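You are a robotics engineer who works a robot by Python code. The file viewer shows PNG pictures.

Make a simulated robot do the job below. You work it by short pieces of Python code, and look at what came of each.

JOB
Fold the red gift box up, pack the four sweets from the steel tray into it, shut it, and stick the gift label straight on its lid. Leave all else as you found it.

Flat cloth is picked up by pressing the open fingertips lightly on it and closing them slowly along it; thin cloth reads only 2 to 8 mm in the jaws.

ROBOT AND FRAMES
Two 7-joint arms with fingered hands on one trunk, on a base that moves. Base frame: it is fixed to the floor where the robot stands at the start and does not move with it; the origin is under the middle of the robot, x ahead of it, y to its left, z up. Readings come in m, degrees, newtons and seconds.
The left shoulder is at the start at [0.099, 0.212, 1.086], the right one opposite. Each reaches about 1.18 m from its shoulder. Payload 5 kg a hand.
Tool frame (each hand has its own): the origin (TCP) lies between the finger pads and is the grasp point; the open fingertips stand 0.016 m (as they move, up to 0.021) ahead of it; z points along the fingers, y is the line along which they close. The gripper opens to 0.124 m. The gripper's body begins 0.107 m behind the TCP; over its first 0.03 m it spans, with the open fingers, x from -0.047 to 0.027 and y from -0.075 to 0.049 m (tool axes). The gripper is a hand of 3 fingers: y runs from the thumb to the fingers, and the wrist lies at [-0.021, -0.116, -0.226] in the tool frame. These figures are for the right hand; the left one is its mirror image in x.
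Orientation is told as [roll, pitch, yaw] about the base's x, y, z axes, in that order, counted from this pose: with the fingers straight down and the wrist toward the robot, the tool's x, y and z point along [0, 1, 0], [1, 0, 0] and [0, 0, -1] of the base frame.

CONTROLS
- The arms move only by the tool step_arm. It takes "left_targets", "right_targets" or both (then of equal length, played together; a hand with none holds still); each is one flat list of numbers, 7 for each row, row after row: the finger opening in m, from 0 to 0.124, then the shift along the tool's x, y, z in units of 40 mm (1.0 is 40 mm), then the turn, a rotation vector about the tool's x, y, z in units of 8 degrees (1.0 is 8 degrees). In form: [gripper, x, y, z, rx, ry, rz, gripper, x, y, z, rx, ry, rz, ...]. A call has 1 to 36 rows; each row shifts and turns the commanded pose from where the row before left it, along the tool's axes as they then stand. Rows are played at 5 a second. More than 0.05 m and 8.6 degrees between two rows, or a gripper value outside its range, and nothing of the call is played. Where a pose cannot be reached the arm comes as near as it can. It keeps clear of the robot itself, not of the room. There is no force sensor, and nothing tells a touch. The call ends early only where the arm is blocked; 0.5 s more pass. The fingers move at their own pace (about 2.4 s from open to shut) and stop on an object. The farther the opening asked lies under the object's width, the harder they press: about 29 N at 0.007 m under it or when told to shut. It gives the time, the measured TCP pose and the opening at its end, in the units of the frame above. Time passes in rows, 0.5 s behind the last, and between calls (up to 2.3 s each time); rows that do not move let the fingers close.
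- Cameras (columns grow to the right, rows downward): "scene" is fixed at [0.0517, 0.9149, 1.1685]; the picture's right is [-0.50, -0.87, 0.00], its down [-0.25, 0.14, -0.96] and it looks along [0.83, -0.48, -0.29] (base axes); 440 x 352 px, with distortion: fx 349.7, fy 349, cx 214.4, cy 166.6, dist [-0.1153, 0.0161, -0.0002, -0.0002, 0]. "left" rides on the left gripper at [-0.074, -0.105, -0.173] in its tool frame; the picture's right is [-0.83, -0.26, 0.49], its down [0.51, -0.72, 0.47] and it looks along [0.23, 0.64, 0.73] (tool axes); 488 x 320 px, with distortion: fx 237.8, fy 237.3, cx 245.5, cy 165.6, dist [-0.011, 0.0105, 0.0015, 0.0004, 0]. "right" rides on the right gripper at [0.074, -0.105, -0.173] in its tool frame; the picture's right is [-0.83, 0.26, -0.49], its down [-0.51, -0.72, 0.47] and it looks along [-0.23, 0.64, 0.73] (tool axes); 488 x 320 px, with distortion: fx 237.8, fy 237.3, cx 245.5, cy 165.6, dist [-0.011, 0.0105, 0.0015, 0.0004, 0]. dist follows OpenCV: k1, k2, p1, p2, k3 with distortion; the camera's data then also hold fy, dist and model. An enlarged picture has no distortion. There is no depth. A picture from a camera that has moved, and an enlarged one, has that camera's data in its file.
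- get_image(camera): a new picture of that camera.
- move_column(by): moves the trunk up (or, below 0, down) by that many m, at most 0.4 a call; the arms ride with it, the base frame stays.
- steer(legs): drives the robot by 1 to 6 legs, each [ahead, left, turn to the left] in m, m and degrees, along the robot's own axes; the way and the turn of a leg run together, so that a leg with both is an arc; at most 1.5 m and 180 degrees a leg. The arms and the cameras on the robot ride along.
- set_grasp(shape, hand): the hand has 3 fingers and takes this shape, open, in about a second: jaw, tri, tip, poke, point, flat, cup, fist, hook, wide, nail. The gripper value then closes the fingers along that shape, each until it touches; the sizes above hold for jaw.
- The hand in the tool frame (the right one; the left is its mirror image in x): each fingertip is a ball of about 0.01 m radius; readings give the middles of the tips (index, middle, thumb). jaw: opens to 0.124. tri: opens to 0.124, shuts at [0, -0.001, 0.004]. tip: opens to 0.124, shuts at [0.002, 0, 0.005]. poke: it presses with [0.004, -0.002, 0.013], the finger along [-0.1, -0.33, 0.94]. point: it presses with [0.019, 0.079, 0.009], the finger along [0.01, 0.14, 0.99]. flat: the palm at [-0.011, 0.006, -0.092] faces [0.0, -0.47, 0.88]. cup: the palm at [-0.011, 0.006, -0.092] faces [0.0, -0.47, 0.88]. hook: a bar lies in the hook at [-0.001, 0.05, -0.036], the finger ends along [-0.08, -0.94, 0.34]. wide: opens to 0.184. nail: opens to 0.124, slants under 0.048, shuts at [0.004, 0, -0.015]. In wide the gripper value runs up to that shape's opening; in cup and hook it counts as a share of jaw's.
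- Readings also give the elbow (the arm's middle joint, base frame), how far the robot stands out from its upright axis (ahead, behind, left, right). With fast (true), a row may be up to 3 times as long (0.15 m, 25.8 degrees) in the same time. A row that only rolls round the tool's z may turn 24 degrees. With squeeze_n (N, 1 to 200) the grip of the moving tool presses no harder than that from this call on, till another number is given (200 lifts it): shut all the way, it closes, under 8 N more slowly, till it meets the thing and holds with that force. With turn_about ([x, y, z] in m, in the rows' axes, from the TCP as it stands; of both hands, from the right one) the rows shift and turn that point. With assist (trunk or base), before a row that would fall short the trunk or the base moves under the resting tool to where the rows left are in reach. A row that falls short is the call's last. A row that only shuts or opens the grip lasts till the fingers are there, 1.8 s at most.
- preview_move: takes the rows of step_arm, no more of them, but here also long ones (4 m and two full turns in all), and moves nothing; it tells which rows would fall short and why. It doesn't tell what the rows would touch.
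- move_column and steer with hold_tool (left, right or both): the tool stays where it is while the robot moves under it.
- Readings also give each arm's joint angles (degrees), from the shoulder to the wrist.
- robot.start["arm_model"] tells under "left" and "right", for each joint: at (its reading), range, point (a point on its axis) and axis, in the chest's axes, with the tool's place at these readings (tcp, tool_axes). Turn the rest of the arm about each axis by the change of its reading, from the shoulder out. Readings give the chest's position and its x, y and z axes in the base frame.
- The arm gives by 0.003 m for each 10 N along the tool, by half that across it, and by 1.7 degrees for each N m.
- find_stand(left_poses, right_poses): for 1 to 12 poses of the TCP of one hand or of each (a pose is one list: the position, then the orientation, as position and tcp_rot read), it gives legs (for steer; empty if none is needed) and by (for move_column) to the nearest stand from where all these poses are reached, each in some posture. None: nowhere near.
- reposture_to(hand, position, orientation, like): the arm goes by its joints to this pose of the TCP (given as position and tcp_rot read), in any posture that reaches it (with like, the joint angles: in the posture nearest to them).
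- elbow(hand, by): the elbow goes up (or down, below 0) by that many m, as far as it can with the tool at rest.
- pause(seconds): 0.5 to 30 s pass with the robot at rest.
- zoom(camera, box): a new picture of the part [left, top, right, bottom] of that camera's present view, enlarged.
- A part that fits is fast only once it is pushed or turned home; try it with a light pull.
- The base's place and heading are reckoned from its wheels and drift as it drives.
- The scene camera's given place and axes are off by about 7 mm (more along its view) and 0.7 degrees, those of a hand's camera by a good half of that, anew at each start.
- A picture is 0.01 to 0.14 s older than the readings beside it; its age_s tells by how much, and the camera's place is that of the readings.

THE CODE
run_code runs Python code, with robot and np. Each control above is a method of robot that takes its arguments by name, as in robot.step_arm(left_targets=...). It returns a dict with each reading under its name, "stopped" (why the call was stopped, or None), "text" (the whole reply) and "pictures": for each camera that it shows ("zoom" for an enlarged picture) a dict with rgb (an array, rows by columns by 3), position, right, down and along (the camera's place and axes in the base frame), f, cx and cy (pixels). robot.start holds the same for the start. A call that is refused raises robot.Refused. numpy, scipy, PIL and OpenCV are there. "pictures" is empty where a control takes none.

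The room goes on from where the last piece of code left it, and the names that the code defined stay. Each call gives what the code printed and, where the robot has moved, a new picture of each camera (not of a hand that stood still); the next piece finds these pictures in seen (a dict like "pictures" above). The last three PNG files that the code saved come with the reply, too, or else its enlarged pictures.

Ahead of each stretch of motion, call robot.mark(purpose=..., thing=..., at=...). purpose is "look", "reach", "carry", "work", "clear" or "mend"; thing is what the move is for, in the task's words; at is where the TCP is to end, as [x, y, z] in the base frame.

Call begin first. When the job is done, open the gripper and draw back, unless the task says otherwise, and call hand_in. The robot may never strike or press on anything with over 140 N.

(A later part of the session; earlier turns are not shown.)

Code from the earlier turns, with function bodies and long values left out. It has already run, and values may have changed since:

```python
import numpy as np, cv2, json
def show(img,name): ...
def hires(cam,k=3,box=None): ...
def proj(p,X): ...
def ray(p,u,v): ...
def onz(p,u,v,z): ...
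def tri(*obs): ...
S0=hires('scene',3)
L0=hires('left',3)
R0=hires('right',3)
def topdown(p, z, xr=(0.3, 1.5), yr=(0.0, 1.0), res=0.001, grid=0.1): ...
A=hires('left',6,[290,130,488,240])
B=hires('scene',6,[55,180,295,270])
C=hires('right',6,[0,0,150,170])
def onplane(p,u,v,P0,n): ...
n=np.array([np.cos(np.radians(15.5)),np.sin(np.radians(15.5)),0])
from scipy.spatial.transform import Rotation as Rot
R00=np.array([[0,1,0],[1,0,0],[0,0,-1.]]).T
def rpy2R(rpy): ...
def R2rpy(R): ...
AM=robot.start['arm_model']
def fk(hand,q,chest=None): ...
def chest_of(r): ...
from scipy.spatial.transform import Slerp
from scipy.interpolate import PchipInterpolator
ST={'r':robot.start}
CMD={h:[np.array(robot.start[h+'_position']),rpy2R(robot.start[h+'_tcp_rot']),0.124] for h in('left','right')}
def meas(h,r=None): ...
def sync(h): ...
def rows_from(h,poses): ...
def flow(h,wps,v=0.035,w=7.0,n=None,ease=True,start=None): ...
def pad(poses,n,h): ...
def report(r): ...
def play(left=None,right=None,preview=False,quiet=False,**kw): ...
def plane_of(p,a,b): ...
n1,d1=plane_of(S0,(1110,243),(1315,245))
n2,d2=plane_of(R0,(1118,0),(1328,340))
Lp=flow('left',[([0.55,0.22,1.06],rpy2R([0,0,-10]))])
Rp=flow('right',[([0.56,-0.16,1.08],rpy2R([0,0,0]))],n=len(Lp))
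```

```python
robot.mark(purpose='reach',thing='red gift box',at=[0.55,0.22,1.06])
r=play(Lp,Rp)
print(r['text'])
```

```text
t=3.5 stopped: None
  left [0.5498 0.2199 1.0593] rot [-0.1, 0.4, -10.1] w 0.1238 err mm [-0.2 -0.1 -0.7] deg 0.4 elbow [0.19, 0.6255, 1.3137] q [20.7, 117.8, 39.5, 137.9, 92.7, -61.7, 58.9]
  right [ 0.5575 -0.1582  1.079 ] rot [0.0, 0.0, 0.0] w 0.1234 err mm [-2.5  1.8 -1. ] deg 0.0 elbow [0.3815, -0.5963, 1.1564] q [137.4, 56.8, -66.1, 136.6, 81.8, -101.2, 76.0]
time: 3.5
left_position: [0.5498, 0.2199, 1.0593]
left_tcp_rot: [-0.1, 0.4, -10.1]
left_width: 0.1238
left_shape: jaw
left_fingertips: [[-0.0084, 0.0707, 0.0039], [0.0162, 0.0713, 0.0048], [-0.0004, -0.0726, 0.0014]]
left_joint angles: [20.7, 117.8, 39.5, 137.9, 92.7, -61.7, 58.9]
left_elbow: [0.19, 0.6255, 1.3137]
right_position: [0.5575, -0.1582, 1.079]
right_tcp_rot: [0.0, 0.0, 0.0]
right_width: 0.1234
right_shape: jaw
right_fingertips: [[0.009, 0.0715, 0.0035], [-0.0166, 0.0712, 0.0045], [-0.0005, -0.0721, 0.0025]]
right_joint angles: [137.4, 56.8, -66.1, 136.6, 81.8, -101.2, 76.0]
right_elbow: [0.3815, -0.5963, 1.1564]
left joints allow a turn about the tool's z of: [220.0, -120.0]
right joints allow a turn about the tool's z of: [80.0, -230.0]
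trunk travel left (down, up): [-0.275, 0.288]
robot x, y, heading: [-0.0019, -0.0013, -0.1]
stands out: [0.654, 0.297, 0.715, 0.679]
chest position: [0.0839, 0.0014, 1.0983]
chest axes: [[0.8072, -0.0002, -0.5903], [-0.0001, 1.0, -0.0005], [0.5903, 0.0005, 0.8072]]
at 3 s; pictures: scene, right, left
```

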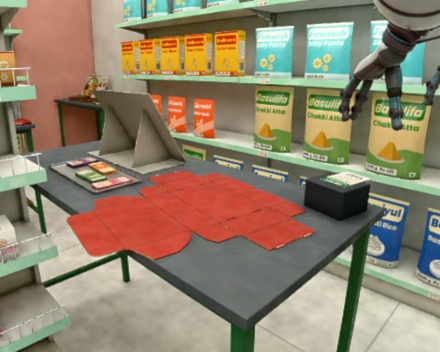

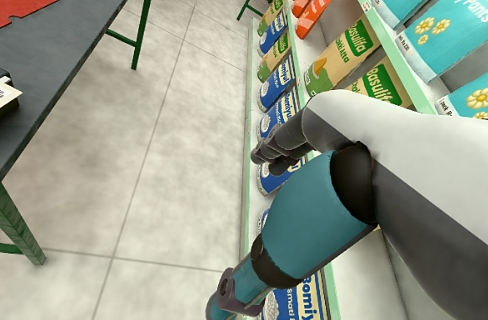

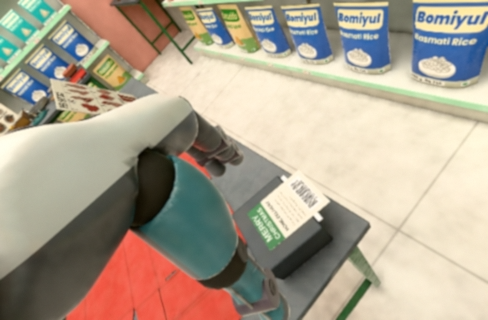

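```python
def grab(cam,k=3,box=None):
    p=hires(cam,k,box); p['cam']=cam
    if cam!='scene': p['tool']=meas(cam)
    return p
S1=grab('scene',4,[0,70,400,352]); L1=grab('left',3); R1=grab('right',3,[0,0,300,320])
show(S1['rgb'],'a.png'); show(L1['rgb'],'b.png'); show(R1['rgb'],'c.png')
```

```text
at 3 s; pictures: a.png, b.png, c.png
```

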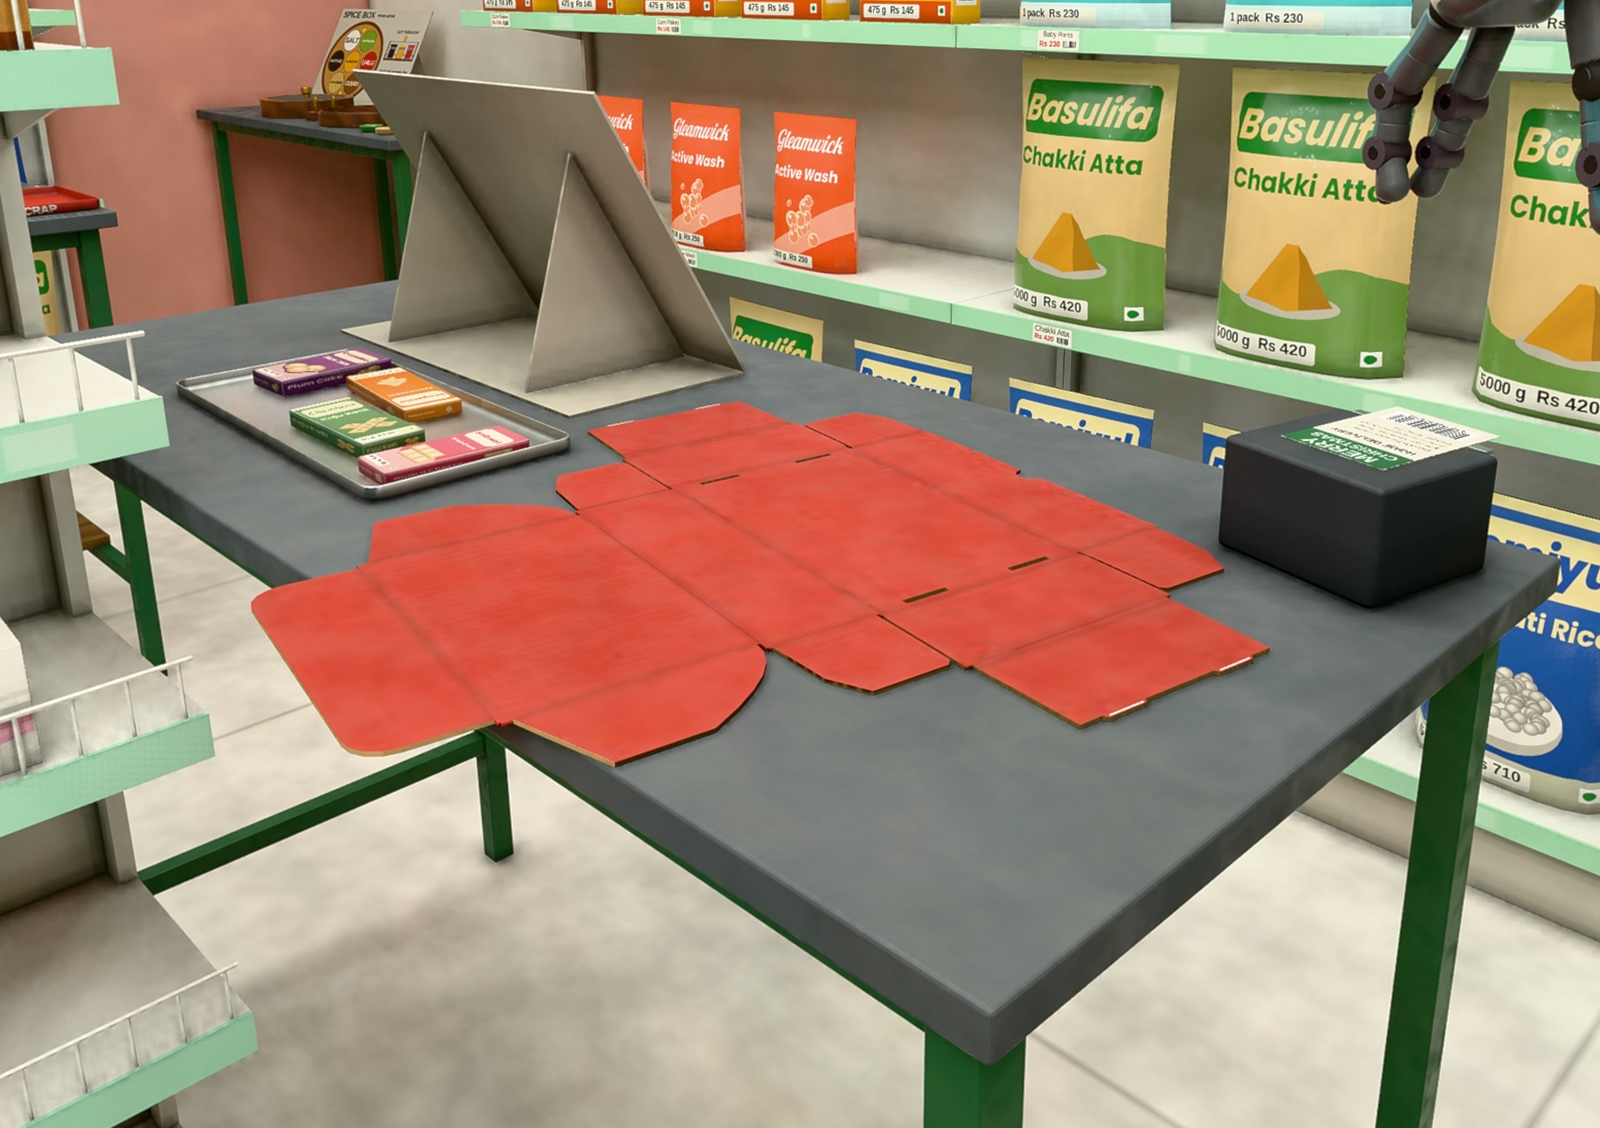

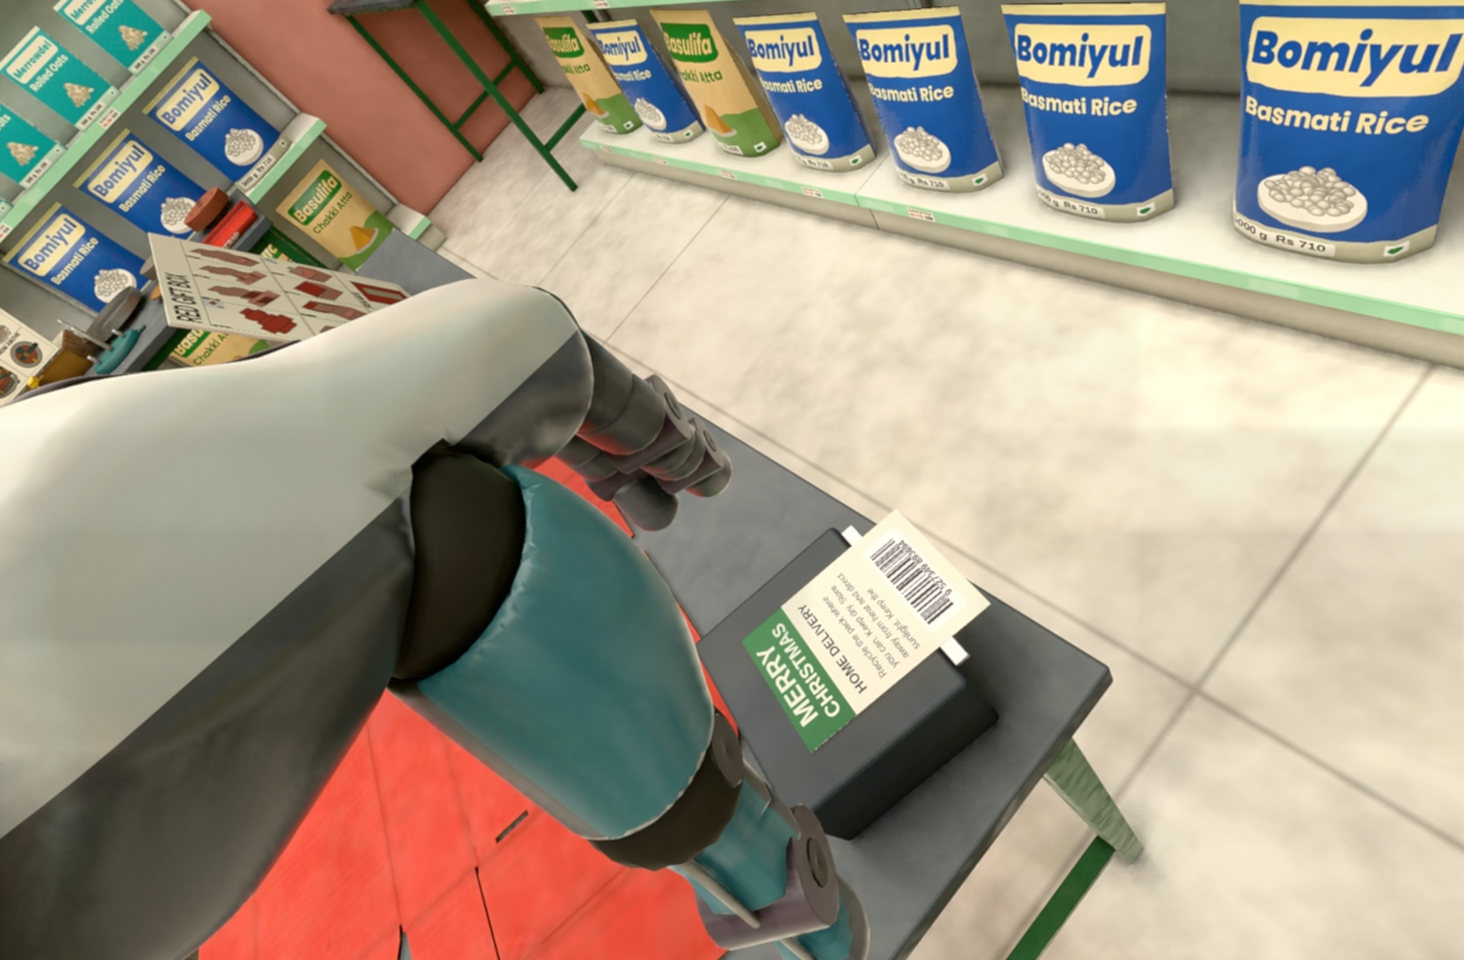

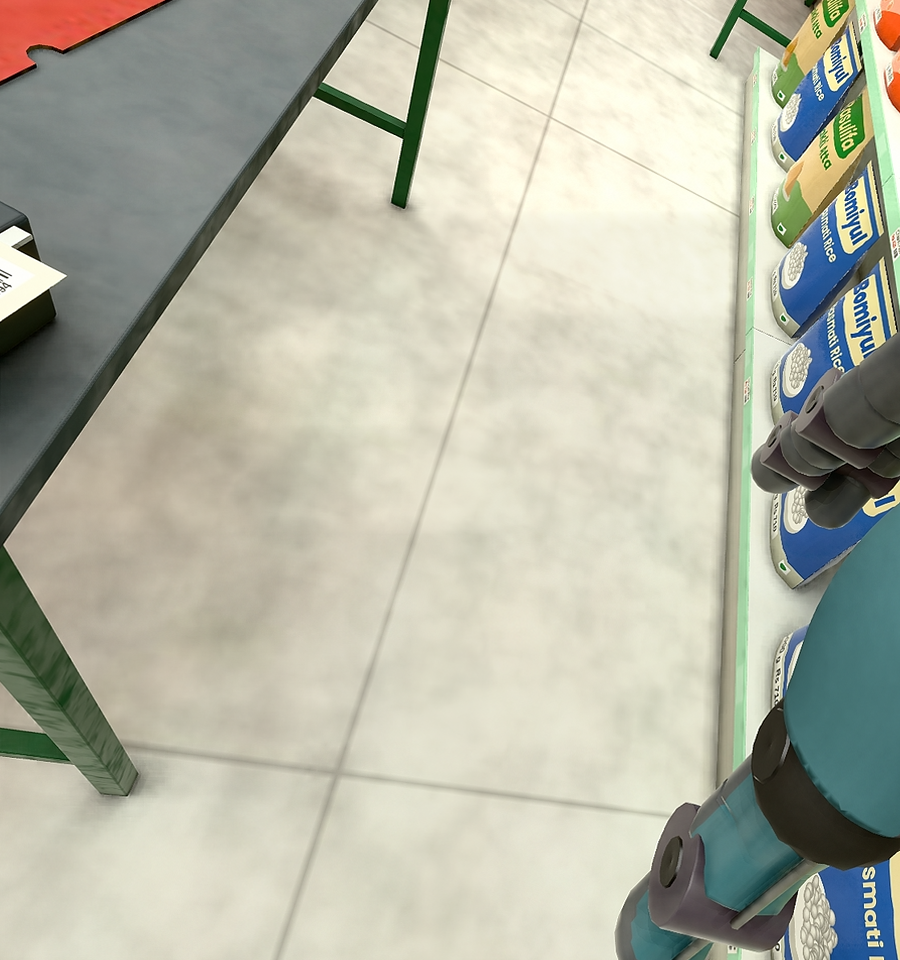

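```python
nn=np.array([0.267,-0.964])
for k,o in {'lip joint':((L1,859,195),(R1,753,328)),'lip end':((L1,581,138),(R1,757,50)),'tile':((L1,1195,686),(R1,337,772)),
 'leg':((L1,1132,864),(R1,129,795)),'label c1':((L1,895,510),(R1,67,275),(R0,203,705),(S1,1396,405)),'label c2':((L1,991,602),(R0,53,906),(S1,1501,437)),
 'label c3':((L1,810,751),(S1,1386,470)),'label c4':((L1,742,641),(S1,1281,437)),'table corner':((L1,1110,672),(S1,1558,555)),'holder':((L1,850,838),(S1,1372,607)),
 'sign top':((L1,166,326),(S1,594,93)),'sign top2':((L1,149,233),(S1,353,70))}.items():
    X,e=tri(*o); print(k,np.round(X,3),'n=%.3f'%(X[:2]@nn),e)
```

```text
lip joint [ 1.916 -0.319  0.167] n=0.819 [array([0.4, 0.5]), array([ 0.2, -0.5])]
lip end [3.329 0.079 0.163] n=0.813 [array([2.2, 2.1]), array([ 1.1, -3.1])]
tile [ 0.672 -0.048  0.074] n=0.226 [array([2.6, 2.2]), array([ 1.4, -2.9])]
leg [ 0.567  0.174 -0.08 ] n=-0.017 [array([-0.9, -1.1]), array([-0.9,  1.2])]
label c1 [0.661 0.151 0.89 ] n=0.031 [array([-3. ,  8.6]), array([ 5.6, 16.1]), array([3.9, 1.7]), array([ -7.3, -11.5])]
label c2 [0.584 0.145 0.885] n=0.016 [array([ 1.7, 13.8]), array([17.7,  3. ]), array([-6.9, -6.6])]
label c3 [0.579 0.257 0.884] n=-0.093 [array([9.8, 5.7]), array([-8.4, -5.5])]
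label c4 [0.657 0.261 0.883] n=-0.076 [array([8.1, 4.4]), array([-6.6, -5.7])]
table corner [0.552 0.112 0.805] n=0.040 [array([3.9, 1.7]), array([-3.4, -1.2])]
holder [0.557 0.282 0.809] n=-0.123 [array([7.3, 4.5]), array([-7.3, -4.2])]
sign top [1.155 0.531 1.079] n=-0.204 [array([11.5,  6.3]), array([ -2.6, -11.3])]
sign top2 [1.566 0.641 1.078] n=-0.199 [array([9.6, 5.9]), array([ -2.5, -10.9])]
at 3 s; pictures: none, as the robot has not moved
```

```python
def rz(a): a=np.radians(a); return np.array([[np.cos(a),-np.sin(a)],[np.sin(a),np.cos(a)]])
th=102.
d=rz(-th/2)@np.array([0.27,-0.37])/(np.sin(np.radians(th/2))/np.radians(th/2)); print(d)
robot.mark(purpose='reach',thing='red gift box',at=[0.59,0.27,1.06])
r=robot.steer(legs=[[float(d[0]),float(d[1]),th]]); ST['r']=r; print(r['text'])
```

```text
[-0.1347 -0.507 ]
time: 8.3
left_position: [-0.0525, 0.1237, 1.0613]
left_tcp_rot: [-0.1, 0.2, 91.0]
left_width: 0.1238
left_shape: jaw
left_fingertips: [[-0.0084, 0.0707, 0.0039], [0.0162, 0.0713, 0.0048], [-0.0004, -0.0726, 0.0014]]
left_joint angles: [20.7, 117.7, 39.5, 138.0, 92.6, -61.6, 59.0]
left_elbow: [-0.3808, -0.3079, 1.3111]
right_position: [0.319, 0.2049, 1.0796]
right_tcp_rot: [0.0, 0.0, 101.1]
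right_width: 0.1234
right_shape: jaw
right_fingertips: [[0.009, 0.0715, 0.0035], [-0.0166, 0.0712, 0.0045], [-0.0005, -0.0721, 0.0025]]
right_joint angles: [137.4, 56.8, -66.1, 136.6, 81.8, -101.3, 76.0]
right_elbow: [0.7783, 0.1121, 1.1597]
trunk travel left (down, up): [-0.275, 0.288]
robot x, y, heading: [0.2682, -0.3705, 101.0]
stands out: [0.654, 0.297, 0.714, 0.68]
chest position: [0.2535, -0.2928, 1.0984]
chest axes: [[-0.155, 0.7926, -0.5897], [-0.9814, -0.1919, 0.0001], [-0.1131, 0.5787, 0.8077]]
cut short: leg 1
at 8 s; pictures: scene, right, left
```

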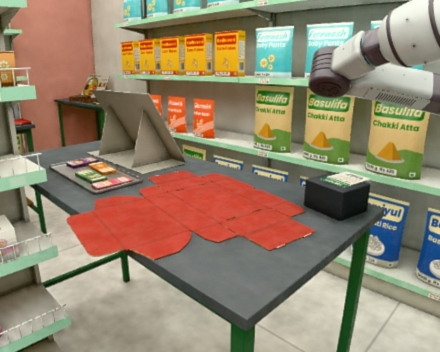

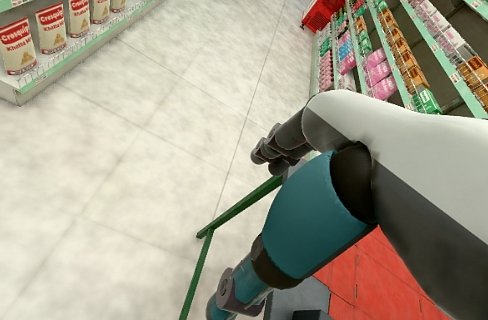

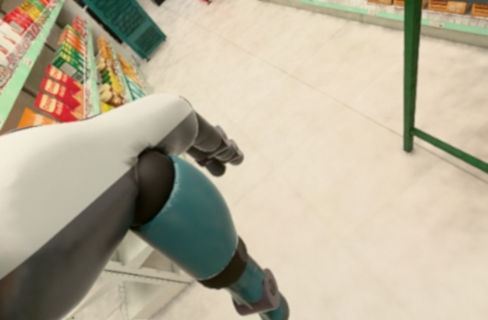

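```python
print({k:v for k,v in r.items() if k in('stopped','cut short')})
for h in('left','right'): sync(h)
R2=grab('right',3); L2=grab('left',2)
for X in ([0.557,0.282,0.809],[0.5375,0.5066,0.81],[0.62,0.581,0.81],[0.39,0.68,0.81]): print(proj(R2,X))
show(R2['rgb'],'a.png'); show(L2['rgb'],'b.png')
```

```text
{'stopped': None, 'cut short': 'leg 1'}
[858.9767 900.465 ]
[918.7959 637.8295]
[999.8293 633.0022]
[854.3104 425.1696]
at 8 s; pictures: a.png, b.png
```

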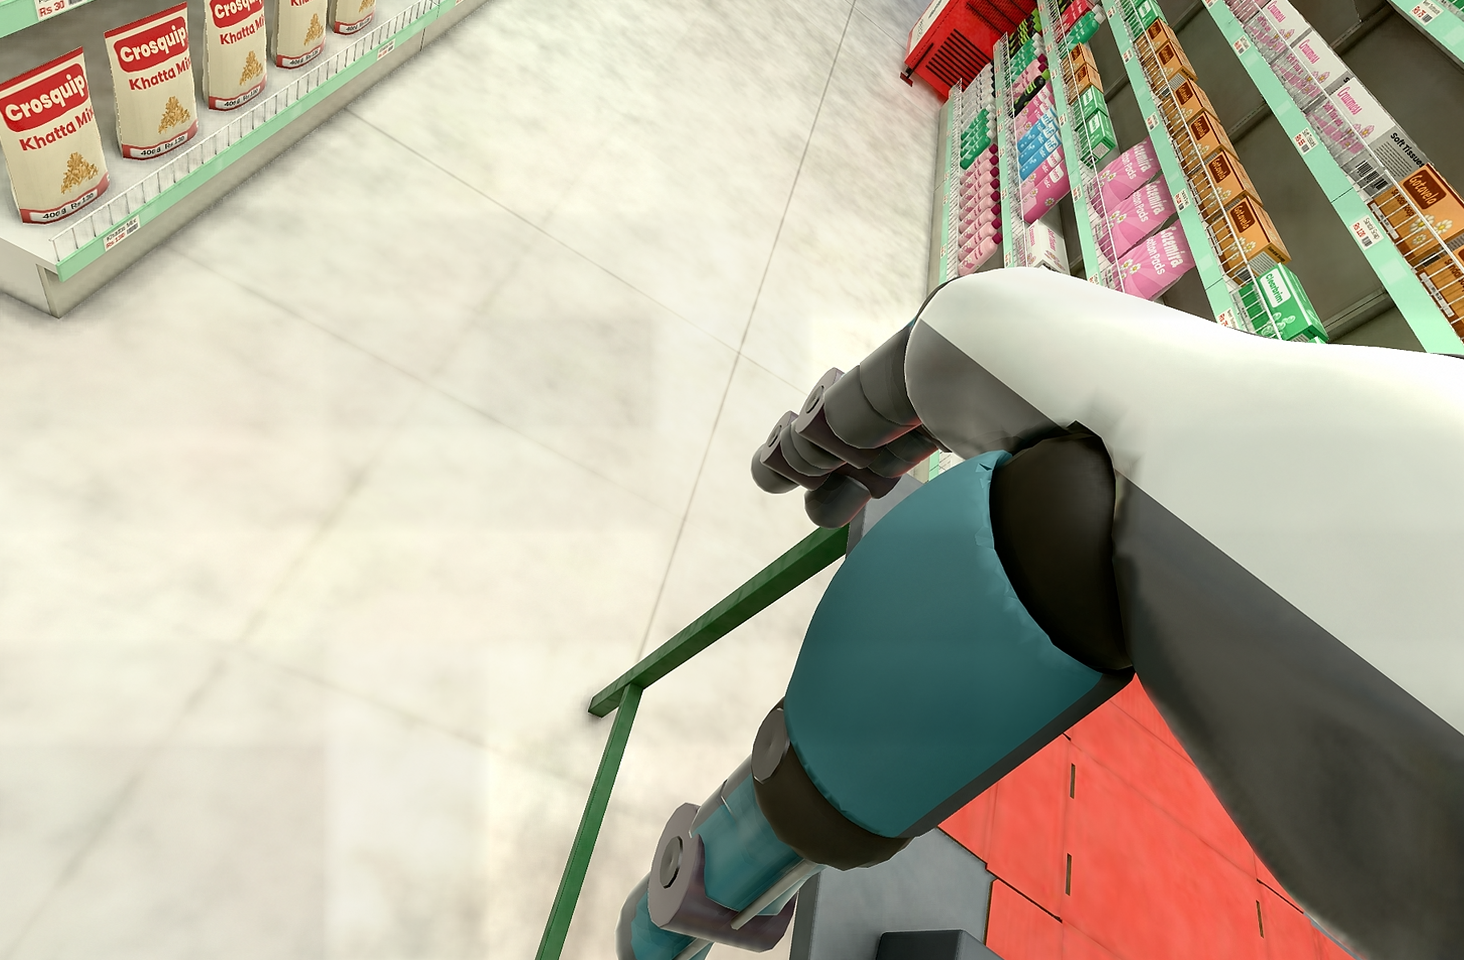

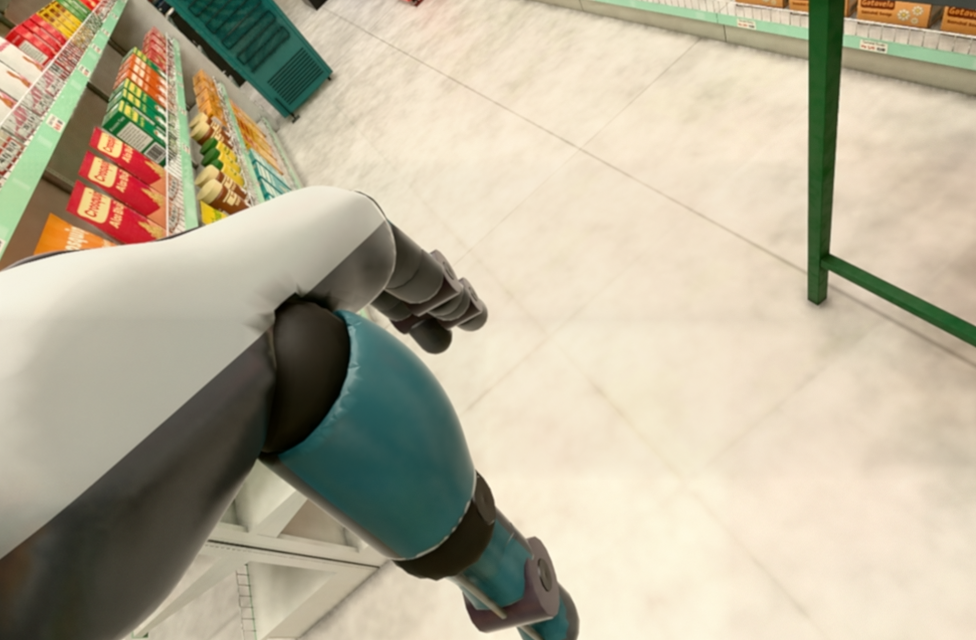

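```python
print(onz(R2,1061,920,0.813),onz(R2,1070,738,0.813),onz(R2,1259,884,0.813))
print(onz(L0,1260,279,0.813),onz(L0,1009,450,0.813),onz(L0,988,123,0.813))
print(onz(R0,156,165,0.813))
print('rack corner',onz(R2,58,318,0))
P=np.array(ST['r']['robot x, y, heading'])
goal=np.array([0.91,-0.215]); print(goal@nn)
d=rz(-P[2])@(goal-P[:2]); print(d)
```

```text
[0.7322 0.3678 0.813 ] [0.7194 0.5293 0.813 ] [0.9787 0.5426 0.813 ]
[0.7082 0.3729 0.813 ] [0.6923 0.5324 0.813 ] [0.97   0.3968 0.813 ]
[0.9715 0.4198 0.813 ]
rack corner [-0.6393  0.5881  0.    ]
0.45023
[ 0.0302 -0.6597]
at 8 s; pictures: none, as the robot has not moved
```

```python
robot.mark(purpose='reach',thing='red gift box',at=[0.59,0.28,1.06])
r=robot.steer(legs=[[float(d[0]),float(d[1]),1.0]]); ST['r']=r; print(r['text'])
for h in('left','right'): sync(h)
```

```text
time: 14.5
left_position: [0.585, 0.2776, 1.0604]
left_tcp_rot: [-0.1, 0.3, 92.0]
left_width: 0.1238
left_shape: jaw
left_fingertips: [[-0.0084, 0.0707, 0.0039], [0.0162, 0.0713, 0.0048], [-0.0004, -0.0726, 0.0014]]
left_joint angles: [20.7, 117.8, 39.5, 137.9, 92.7, -61.6, 58.9]
left_elbow: [0.2648, -0.1608, 1.3119]
right_position: [0.9521, 0.3636, 1.0799]
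right_tcp_rot: [0.0, 0.0, 102.1]
right_width: 0.1234
right_shape: jaw
right_fingertips: [[0.009, 0.0715, 0.0035], [-0.0166, 0.0712, 0.0045], [-0.0005, -0.0721, 0.0025]]
right_joint angles: [137.3, 56.8, -66.1, 136.6, 81.8, -101.2, 76.0]
right_elbow: [1.4166, 0.2794, 1.1585]
trunk travel left (down, up): [-0.275, 0.288]
robot x, y, heading: [0.9145, -0.2146, 102.1]
stands out: [0.654, 0.297, 0.715, 0.679]
chest position: [0.8959, -0.1357, 1.0981]
chest axes: [[-0.1674, 0.7899, -0.59], [-0.9782, -0.2076, -0.0004], [-0.1228, 0.577, 0.8074]]
at 15 s; pictures: scene, right, left
```

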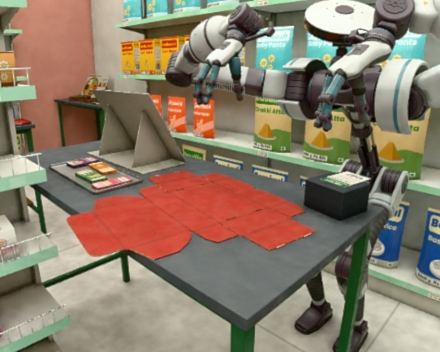

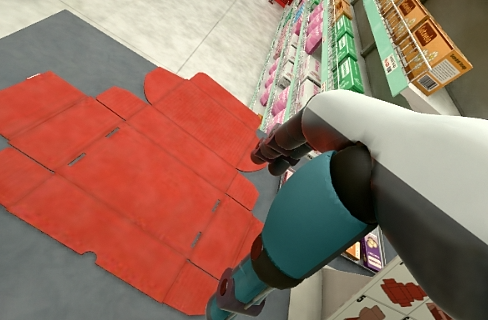

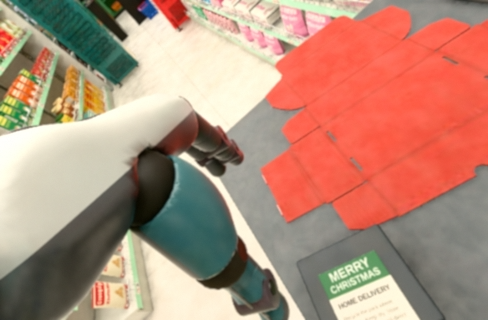

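```python
R3=grab('right',3); L3=grab('left',3); S3=grab('scene',3)
show(R3['rgb'],'a.png'); show(L3['rgb'],'b.png'); show(S3['rgb'],'c.png')
```

```text
at 15 s; pictures: a.png, b.png, c.png
```

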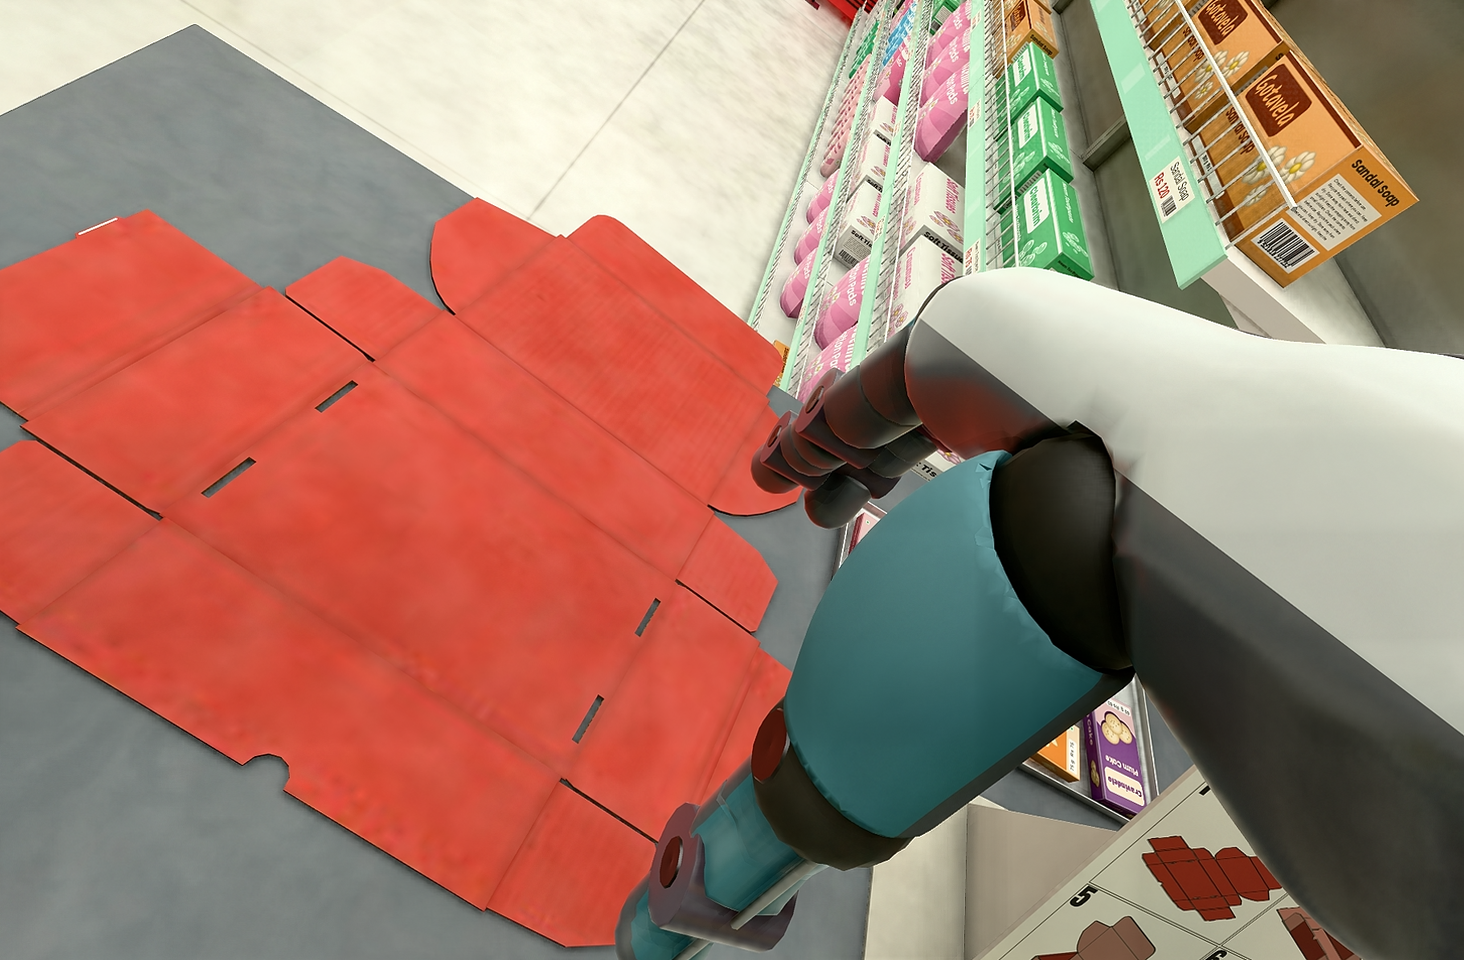

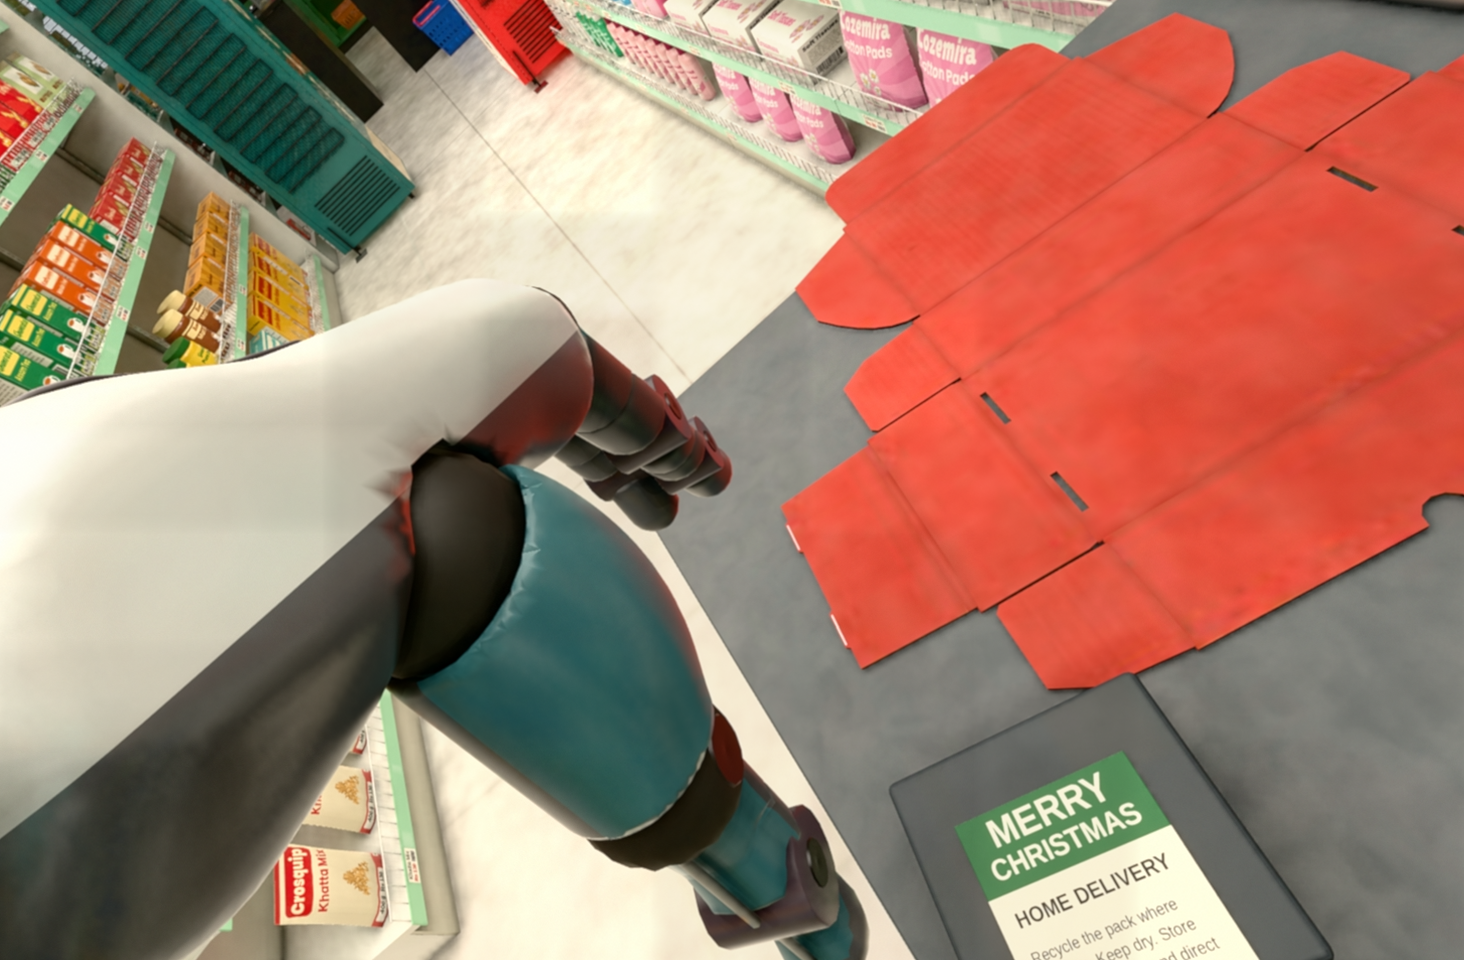

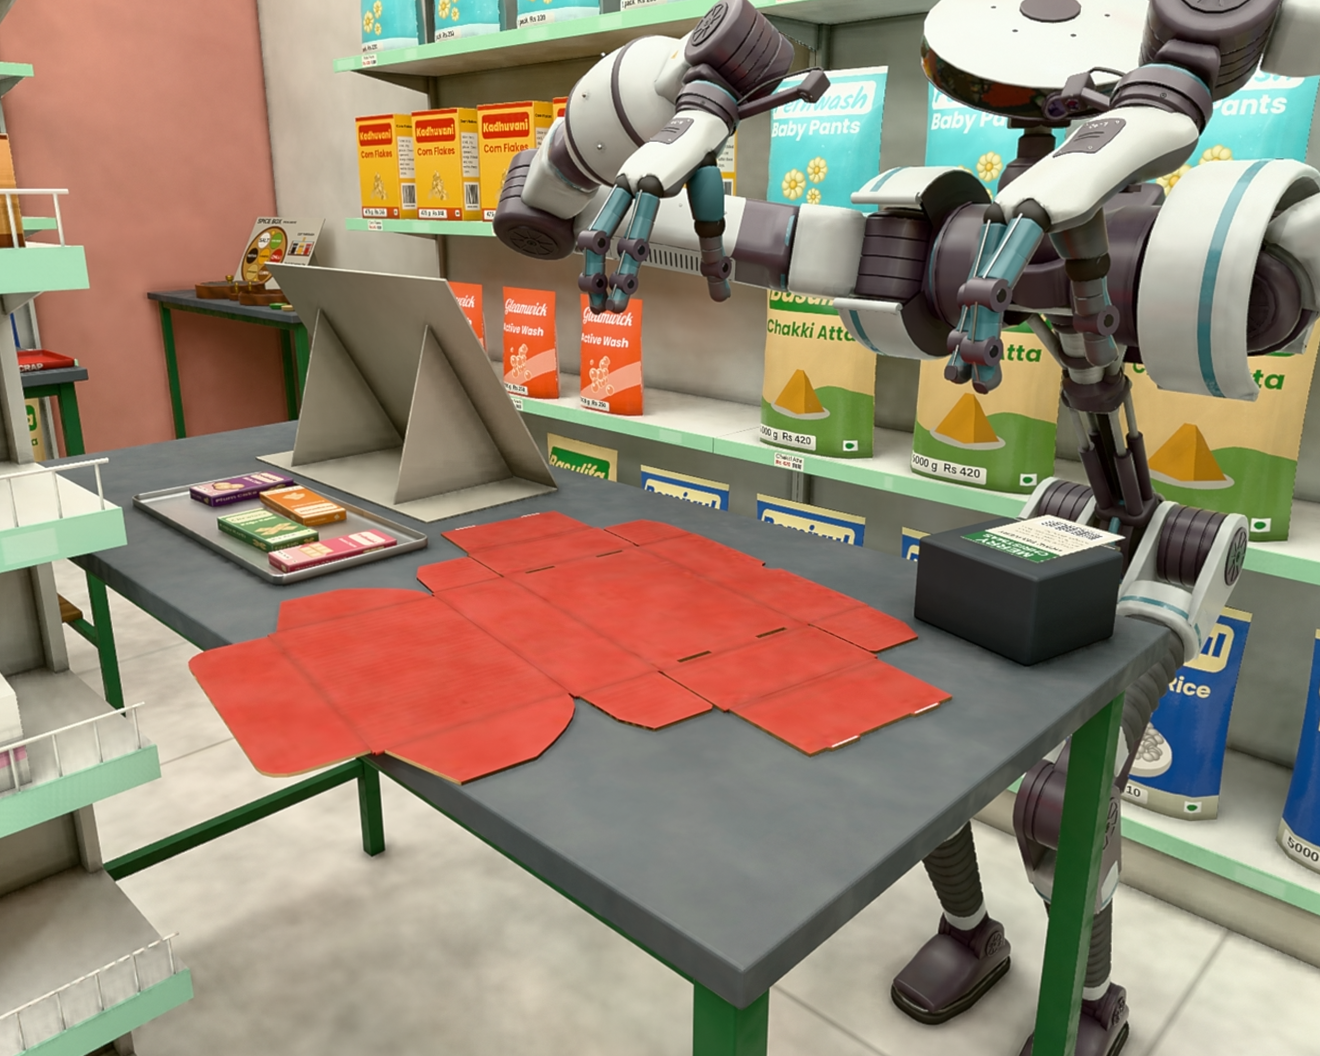

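```python
def rectify(p,O,ex,ey,W,H,res):
    a,b=np.meshgrid(np.arange(0,W,res),np.arange(0,H,res))
    P=np.array(O)+a[...,None]*ex+b[...,None]*ey
    uv=proj(p,P).astype(np.float32); return cv2.remap(p['rgb'],uv[...,0],uv[...,1],cv2.INTER_CUBIC)
O=np.array([1.155,0.531,1.079]); ex=np.array([1.566,0.641,1.078])-O; ex/=np.linalg.norm(ex); ey=np.array([1.195,0.385,0.815])-O; ey/=np.linalg.norm(ey)
SG=grab('right',6,[310,240,488,320])
a=rectify(L1,O-0.03*ex-0.03*ey,ex,ey,0.5,0.36,0.0006); b=rectify(SG,O-0.03*ex-0.03*ey,ex,ey,0.5,0.36,0.0006)
show(np.vstack([a,b]),'a.png')
SF=grab('scene',6,[185,20,410,140]); show(SF['rgb'],'b.png')
def tips(h,r=None):
    r=r or ST['r']; p,R=meas(h,r); return p+np.array(r[h+'_fingertips'])@R.T
for h in('left','right'): print(h,proj(SF,tips(h)))
```

```text
left [[ 803.4733  576.5084]
 [ 856.4753  588.3749]
 [1078.3636  541.6942]]
right [[143.4173 453.0483]
 [108.7948 451.4061]
 [341.3423 432.4397]]
at 15 s; pictures: a.png, b.png
```

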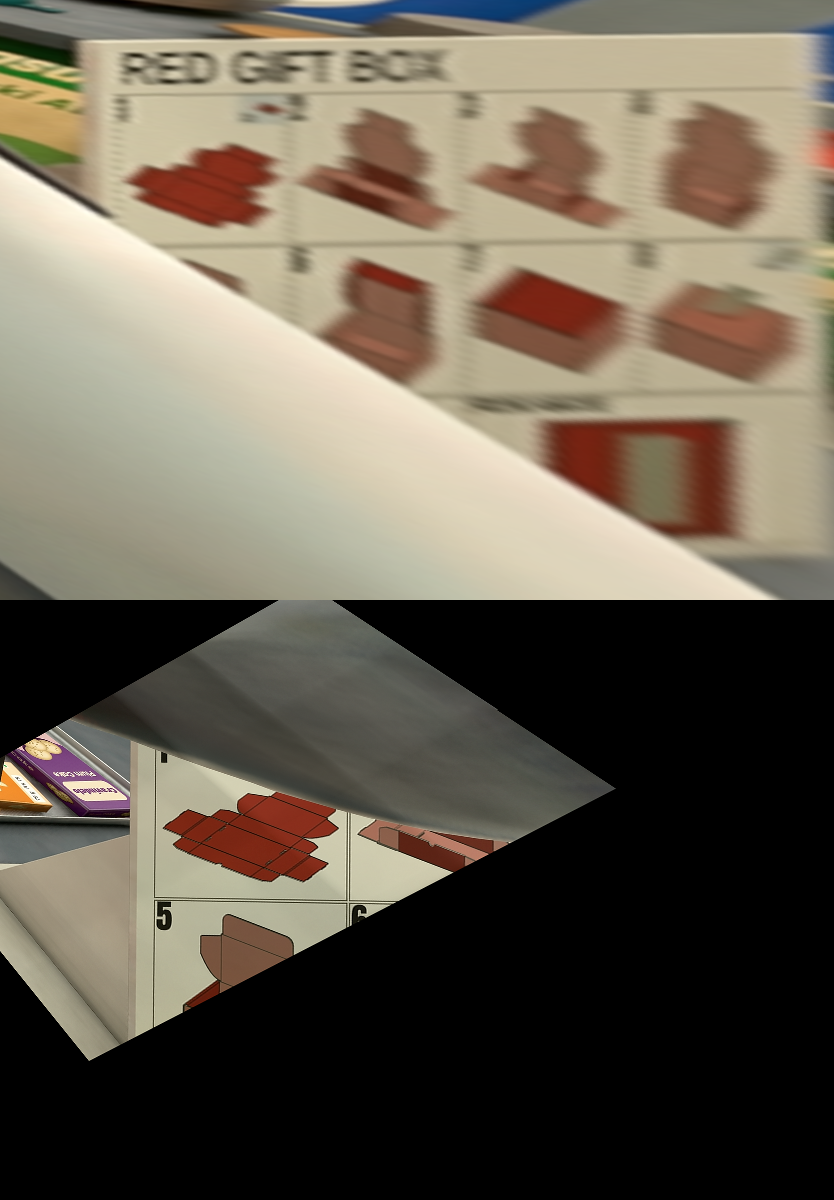

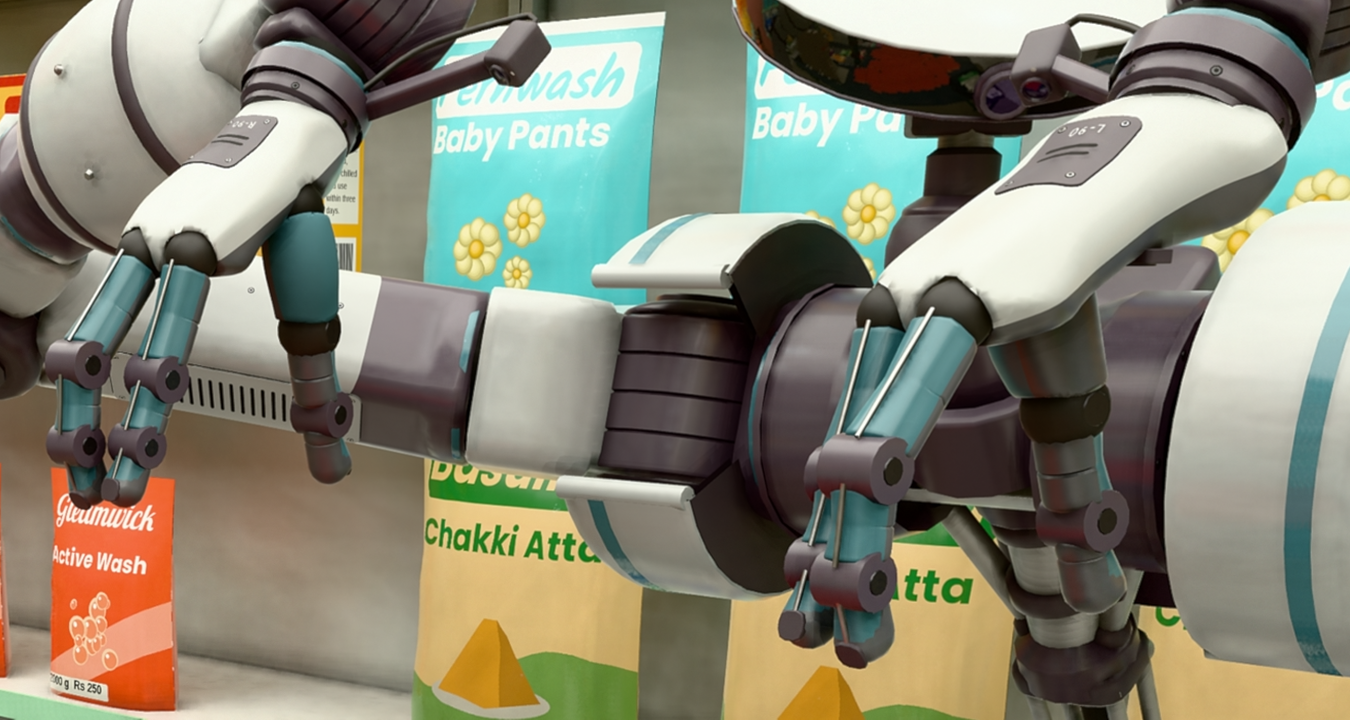

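```python
from scipy.optimize import least_squares
L0['cam']='left';R0['cam']='right';S0['cam']='scene'
L0['tool']=meas('left',robot.start);R0['tool']=meas('right',robot.start)
V={'L0':(L0,0),'R0':(R0,0),'S0':(S0,0),'L1':(L1,0),'R1':(R1,0),'S1':(S1,0),'R2':(R2,1),'R3':(R3,2),'L3':(L3,2),'SF':(SF,0)}
OB={
'sLB':dict(R3=(337,396),L3=(996,408),L0=(1060,404),R2=(1072,781),S1=(925,595)),
'sLF':dict(R3=(229,477),L3=(1069,491),L0=(1189,316),R2=(1068,874),S1=(1029,563)),
'sRB':dict(R3=(648,617),L3=(1352,179),L0=(863,225),R2=(1259,918),S1=(720,480)),
'sRF':dict(R3=(588,719),L0=(949,159),R0=(88,135),S1=(813,458)),
'ILB':dict(R3=(150,210),L3=(782,506),L0=(1243,665),S1=(1082,723)),
'ILF':dict(L3=(863,668),S1=(1269,649)),
'nL':dict(R3=(243,763),L3=(1429,524),L0=(1215,119),R0=(131,351),R1=(37,66)),
'nR':dict(R3=(283,789),L0=(1187,108),R0=(158,326),R1=(63,53),S1=(1020,471)),
'FL':dict(R3=(17,628),L3=(1197,649),L0=(1385,187),S1=(1155,526)),
'FR':dict(R3=(484,910),R0=(268,227),L0=(1076,61)),
'DLc':dict(R3=(477,197),L3=(796,291),L0=(776,711),S1=(615,762)),
'DRc':dict(L3=(1172,13),S1=(375,521)),
'IRB':dict(L0=(759,175),S1=(587,432)),
'IRF':dict(L0=(883,74),R0=(278,69),S1=(744,401)),
'eKL':dict(R3=(343,256),L3=(845,388),L0=(999,595),S1=(874,690)),
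'eFL':dict(L3=(1047,688),S1=(1224,570)),
}
FREE={
'c1':dict(L1=(895,510),R1=(67,275),R0=(203,705),S1=(1396,405)),'c2':dict(L1=(991,602),R0=(53,906),S1=(1501,437)),
'c3':dict(L1=(810,751),S1=(1386,470),L3=(956,826)),'c4':dict(L1=(742,641),S1=(1281,437),L3=(1120,752)),
'lip':dict(L1=(859,195),R1=(753,328)),'sg1':dict(L1=(166,326),S1=(594,93)),'sg2':dict(L1=(149,233),S1=(353,70)),
'sb1':dict(S1=(569,414),L0=(746,153)),'sb2':dict(S1=(745,371),L0=(886,17),R0=(389,68)),
}
FLOOR={'tile':dict(L1=(1195,686),R1=(337,772)),'tile2':dict(R0=(580,178),R1=(551,118))}
TIPS=[(SF,t,uv) for t,uv in zip(list(tips('left'))+list(tips('right')),[(808,618),(865,637),(1092,585),(125,483),(88,482),(329,461)])]
def corrected(p,cal,drift=None):
    q=dict(p); A=np.array([p['right'],p['down'],p['along']]).T
    c=cal[p['cam']]
    A2=A@Rot.from_rotvec(c[3:]).as_matrix(); pos=p['position']+A@c[:3]
    if drift is not None:
        Rz=Rot.from_rotvec([0,0,drift[2]]).as_matrix(); c0=np.array([0.8,0.3,0]); pos=Rz@(pos-c0)+c0+[drift[0],drift[1],0]; A2=Rz@A2
    q['position']=pos;q['right'],q['down'],q['along']=A2.T; return q
def unpack(x):
    cal={'scene':x[0:6],'left':x[6:12],'right':x[12:18]}; dr=[x[18:21],x[21:24],None]; zt=x[24]; i=25; P={}
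    for k in OB: P[k]=np.array([x[i],x[i+1],zt]); i+=2
    for k in FREE: P[k]=x[i:i+3]; i+=3
    for k in FLOOR: P[k]=np.array([x[i],x[i+1],0]); i+=2
    return cal,dr,zt,P
def resid(x,verbose=False):
    cal,dr,zt,P=unpack(x); out=[]
    C={k:corrected(p,cal,dr[s]) for k,(p,s) in V.items()}
    for D in(OB,FREE,FLOOR):
        for k,o in D.items():
            for vn,uv in o.items():
                e=proj(C[vn],P[k])-uv; out+=list(e/1.0)
                if verbose and np.abs(e).max()>1.8: print(k,vn,e)
    for p,t,uv in TIPS:
        e=proj(C['SF'],t)-uv; out+=list(e/4)
        if verbose: print('tip',e)
    out+=list(cal['scene'][:3]/0.008)+list(cal['scene'][3:]/0.012)
    for h in('left','right'): out+=list(cal[h][:3]/0.004)+list(cal[h][3:]/0.007)
    for d_ in dr[:2]: out+=[d_[0]/0.03,d_[1]/0.03,d_[2]/0.04]
    return np.array(out)
x0=[0]*24+[0.815]
for k,o in OB.items(): vn=list(o)[0]; x0+=list(onz(V[vn][0],*o[vn],0.815)[:2])
for k,o in FREE.items(): x0+=list(tri(*[(V[vn][0],*uv) for vn,uv in o.items()])[0])
for k,o in FLOOR.items(): vn=list(o)[0]; x0+=list(onz(V[vn][0],*o[vn],0)[:2])
sol=least_squares(resid,np.array(x0,float),loss='soft_l1',x_scale=0.01)
resid(sol.x,True); CAL,DR,ZT,PT=unpack(sol.x)
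cov=np.linalg.inv(sol.jac.T@sol.jac); sd=np.sqrt(np.diag(cov))
print(CAL,DR,ZT,sd[:27]); 
for k,v in PT.items(): print(k,v)
```

```text
sRB L3 [-0.4651  1.9745]
ILB S1 [-2.0368  1.0401]
nL L3 [-2.4122  2.9403]
nL R1 [ 0.4643 -2.3866]
nR R0 [-2.1127  1.1725]
nR R1 [ 0.5031 -2.5306]
FR L0 [-4.0954 -0.8238]
DLc L3 [-0.8714 -1.8872]
DLc L0 [-2.1572  0.3666]
DRc L3 [1.2175 3.1946]
IRF S1 [-2.1053  0.5154]
c1 L1 [ 2.8472 -0.5461]
c1 S1 [1.4106 2.7697]
c2 L1 [2.4394 0.9577]
c3 L1 [ 2.937  -0.2955]
c3 S1 [-4.3193 -0.3184]
c4 L1 [1.8455 0.5108]
tile L1 [0.2536 5.4059]
tip [1.9924 2.0765]
tip [ 0.823  -3.8027]
tip [-0.4248 -2.604 ]
tip [-0.9916  2.8935]
tip [0.3412 1.8591]
tip [-1.3746  2.7608]
{'scene': array([ 0.0088, -0.0046,  0.0034,  0.0085, -0.0046, -0.004 ]), 'left': array([ 0.0012,  0.0017,  0.0004, -0.0014,  0.0034, -0.0015]), 'right': array([-0.0009,  0.0068,  0.0044,  0.0018,  0.0027, -0.0091])} [array([ 0.0215, -0.0173, -0.0135]), array([-0.0028, -0.0016,  0.003 ]), None] 0.8213162994680095 [0.0031 0.0017 0.0017 0.0017 0.0022 0.0016 0.0022 0.0013 0.0014 0.0018 0.0015 0.0014 0.0013 0.0024 0.0012 0.0017 0.0021 0.0016 0.0036 0.0012 0.0016 0.0022
 0.0016 0.0048 0.001  0.0019 0.0019]
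sLB [0.7174 0.4795 0.8213]
sLF [0.7242 0.3986 0.8213]
sRB [0.9604 0.5007 0.8213]
sRF [0.9671 0.4199 0.8213]
ILB [0.5544 0.4949 0.8213]
ILF [0.5669 0.3539 0.8213]
nL [0.8443 0.2977 0.8213]
nR [0.8661 0.2997 0.8213]
FL [0.7307 0.2878 0.8213]
FR [0.9799 0.3095 0.8213]
DLc [0.6358 0.7036 0.8213]
DRc [0.999  0.7369 0.8213]
IRB [1.1162 0.5452 0.8213]
IRF [1.1282 0.4024 0.8213]
eKL [0.6341 0.5652 0.8213]
eFL [0.6571 0.2992 0.8213]
c1 [0.6758 0.1299 0.8951]
c2 [0.6    0.1261 0.8961]
c3 [0.5966 0.2398 0.895 ]
c4 [0.6713 0.2432 0.8947]
lip [ 1.9269 -0.354   0.1629]
sg1 [1.1714 0.5066 1.0841]
sg2 [1.5841 0.6111 1.0825]
sb1 [1.168  0.5429 0.8204]
sb2 [1.2134 0.3593 0.8216]
tile [ 0.6962 -0.0741  0.    ]
tile2 [2.427 0.394 0.   ]
at 15 s; pictures: none, as the robot has not moved
```

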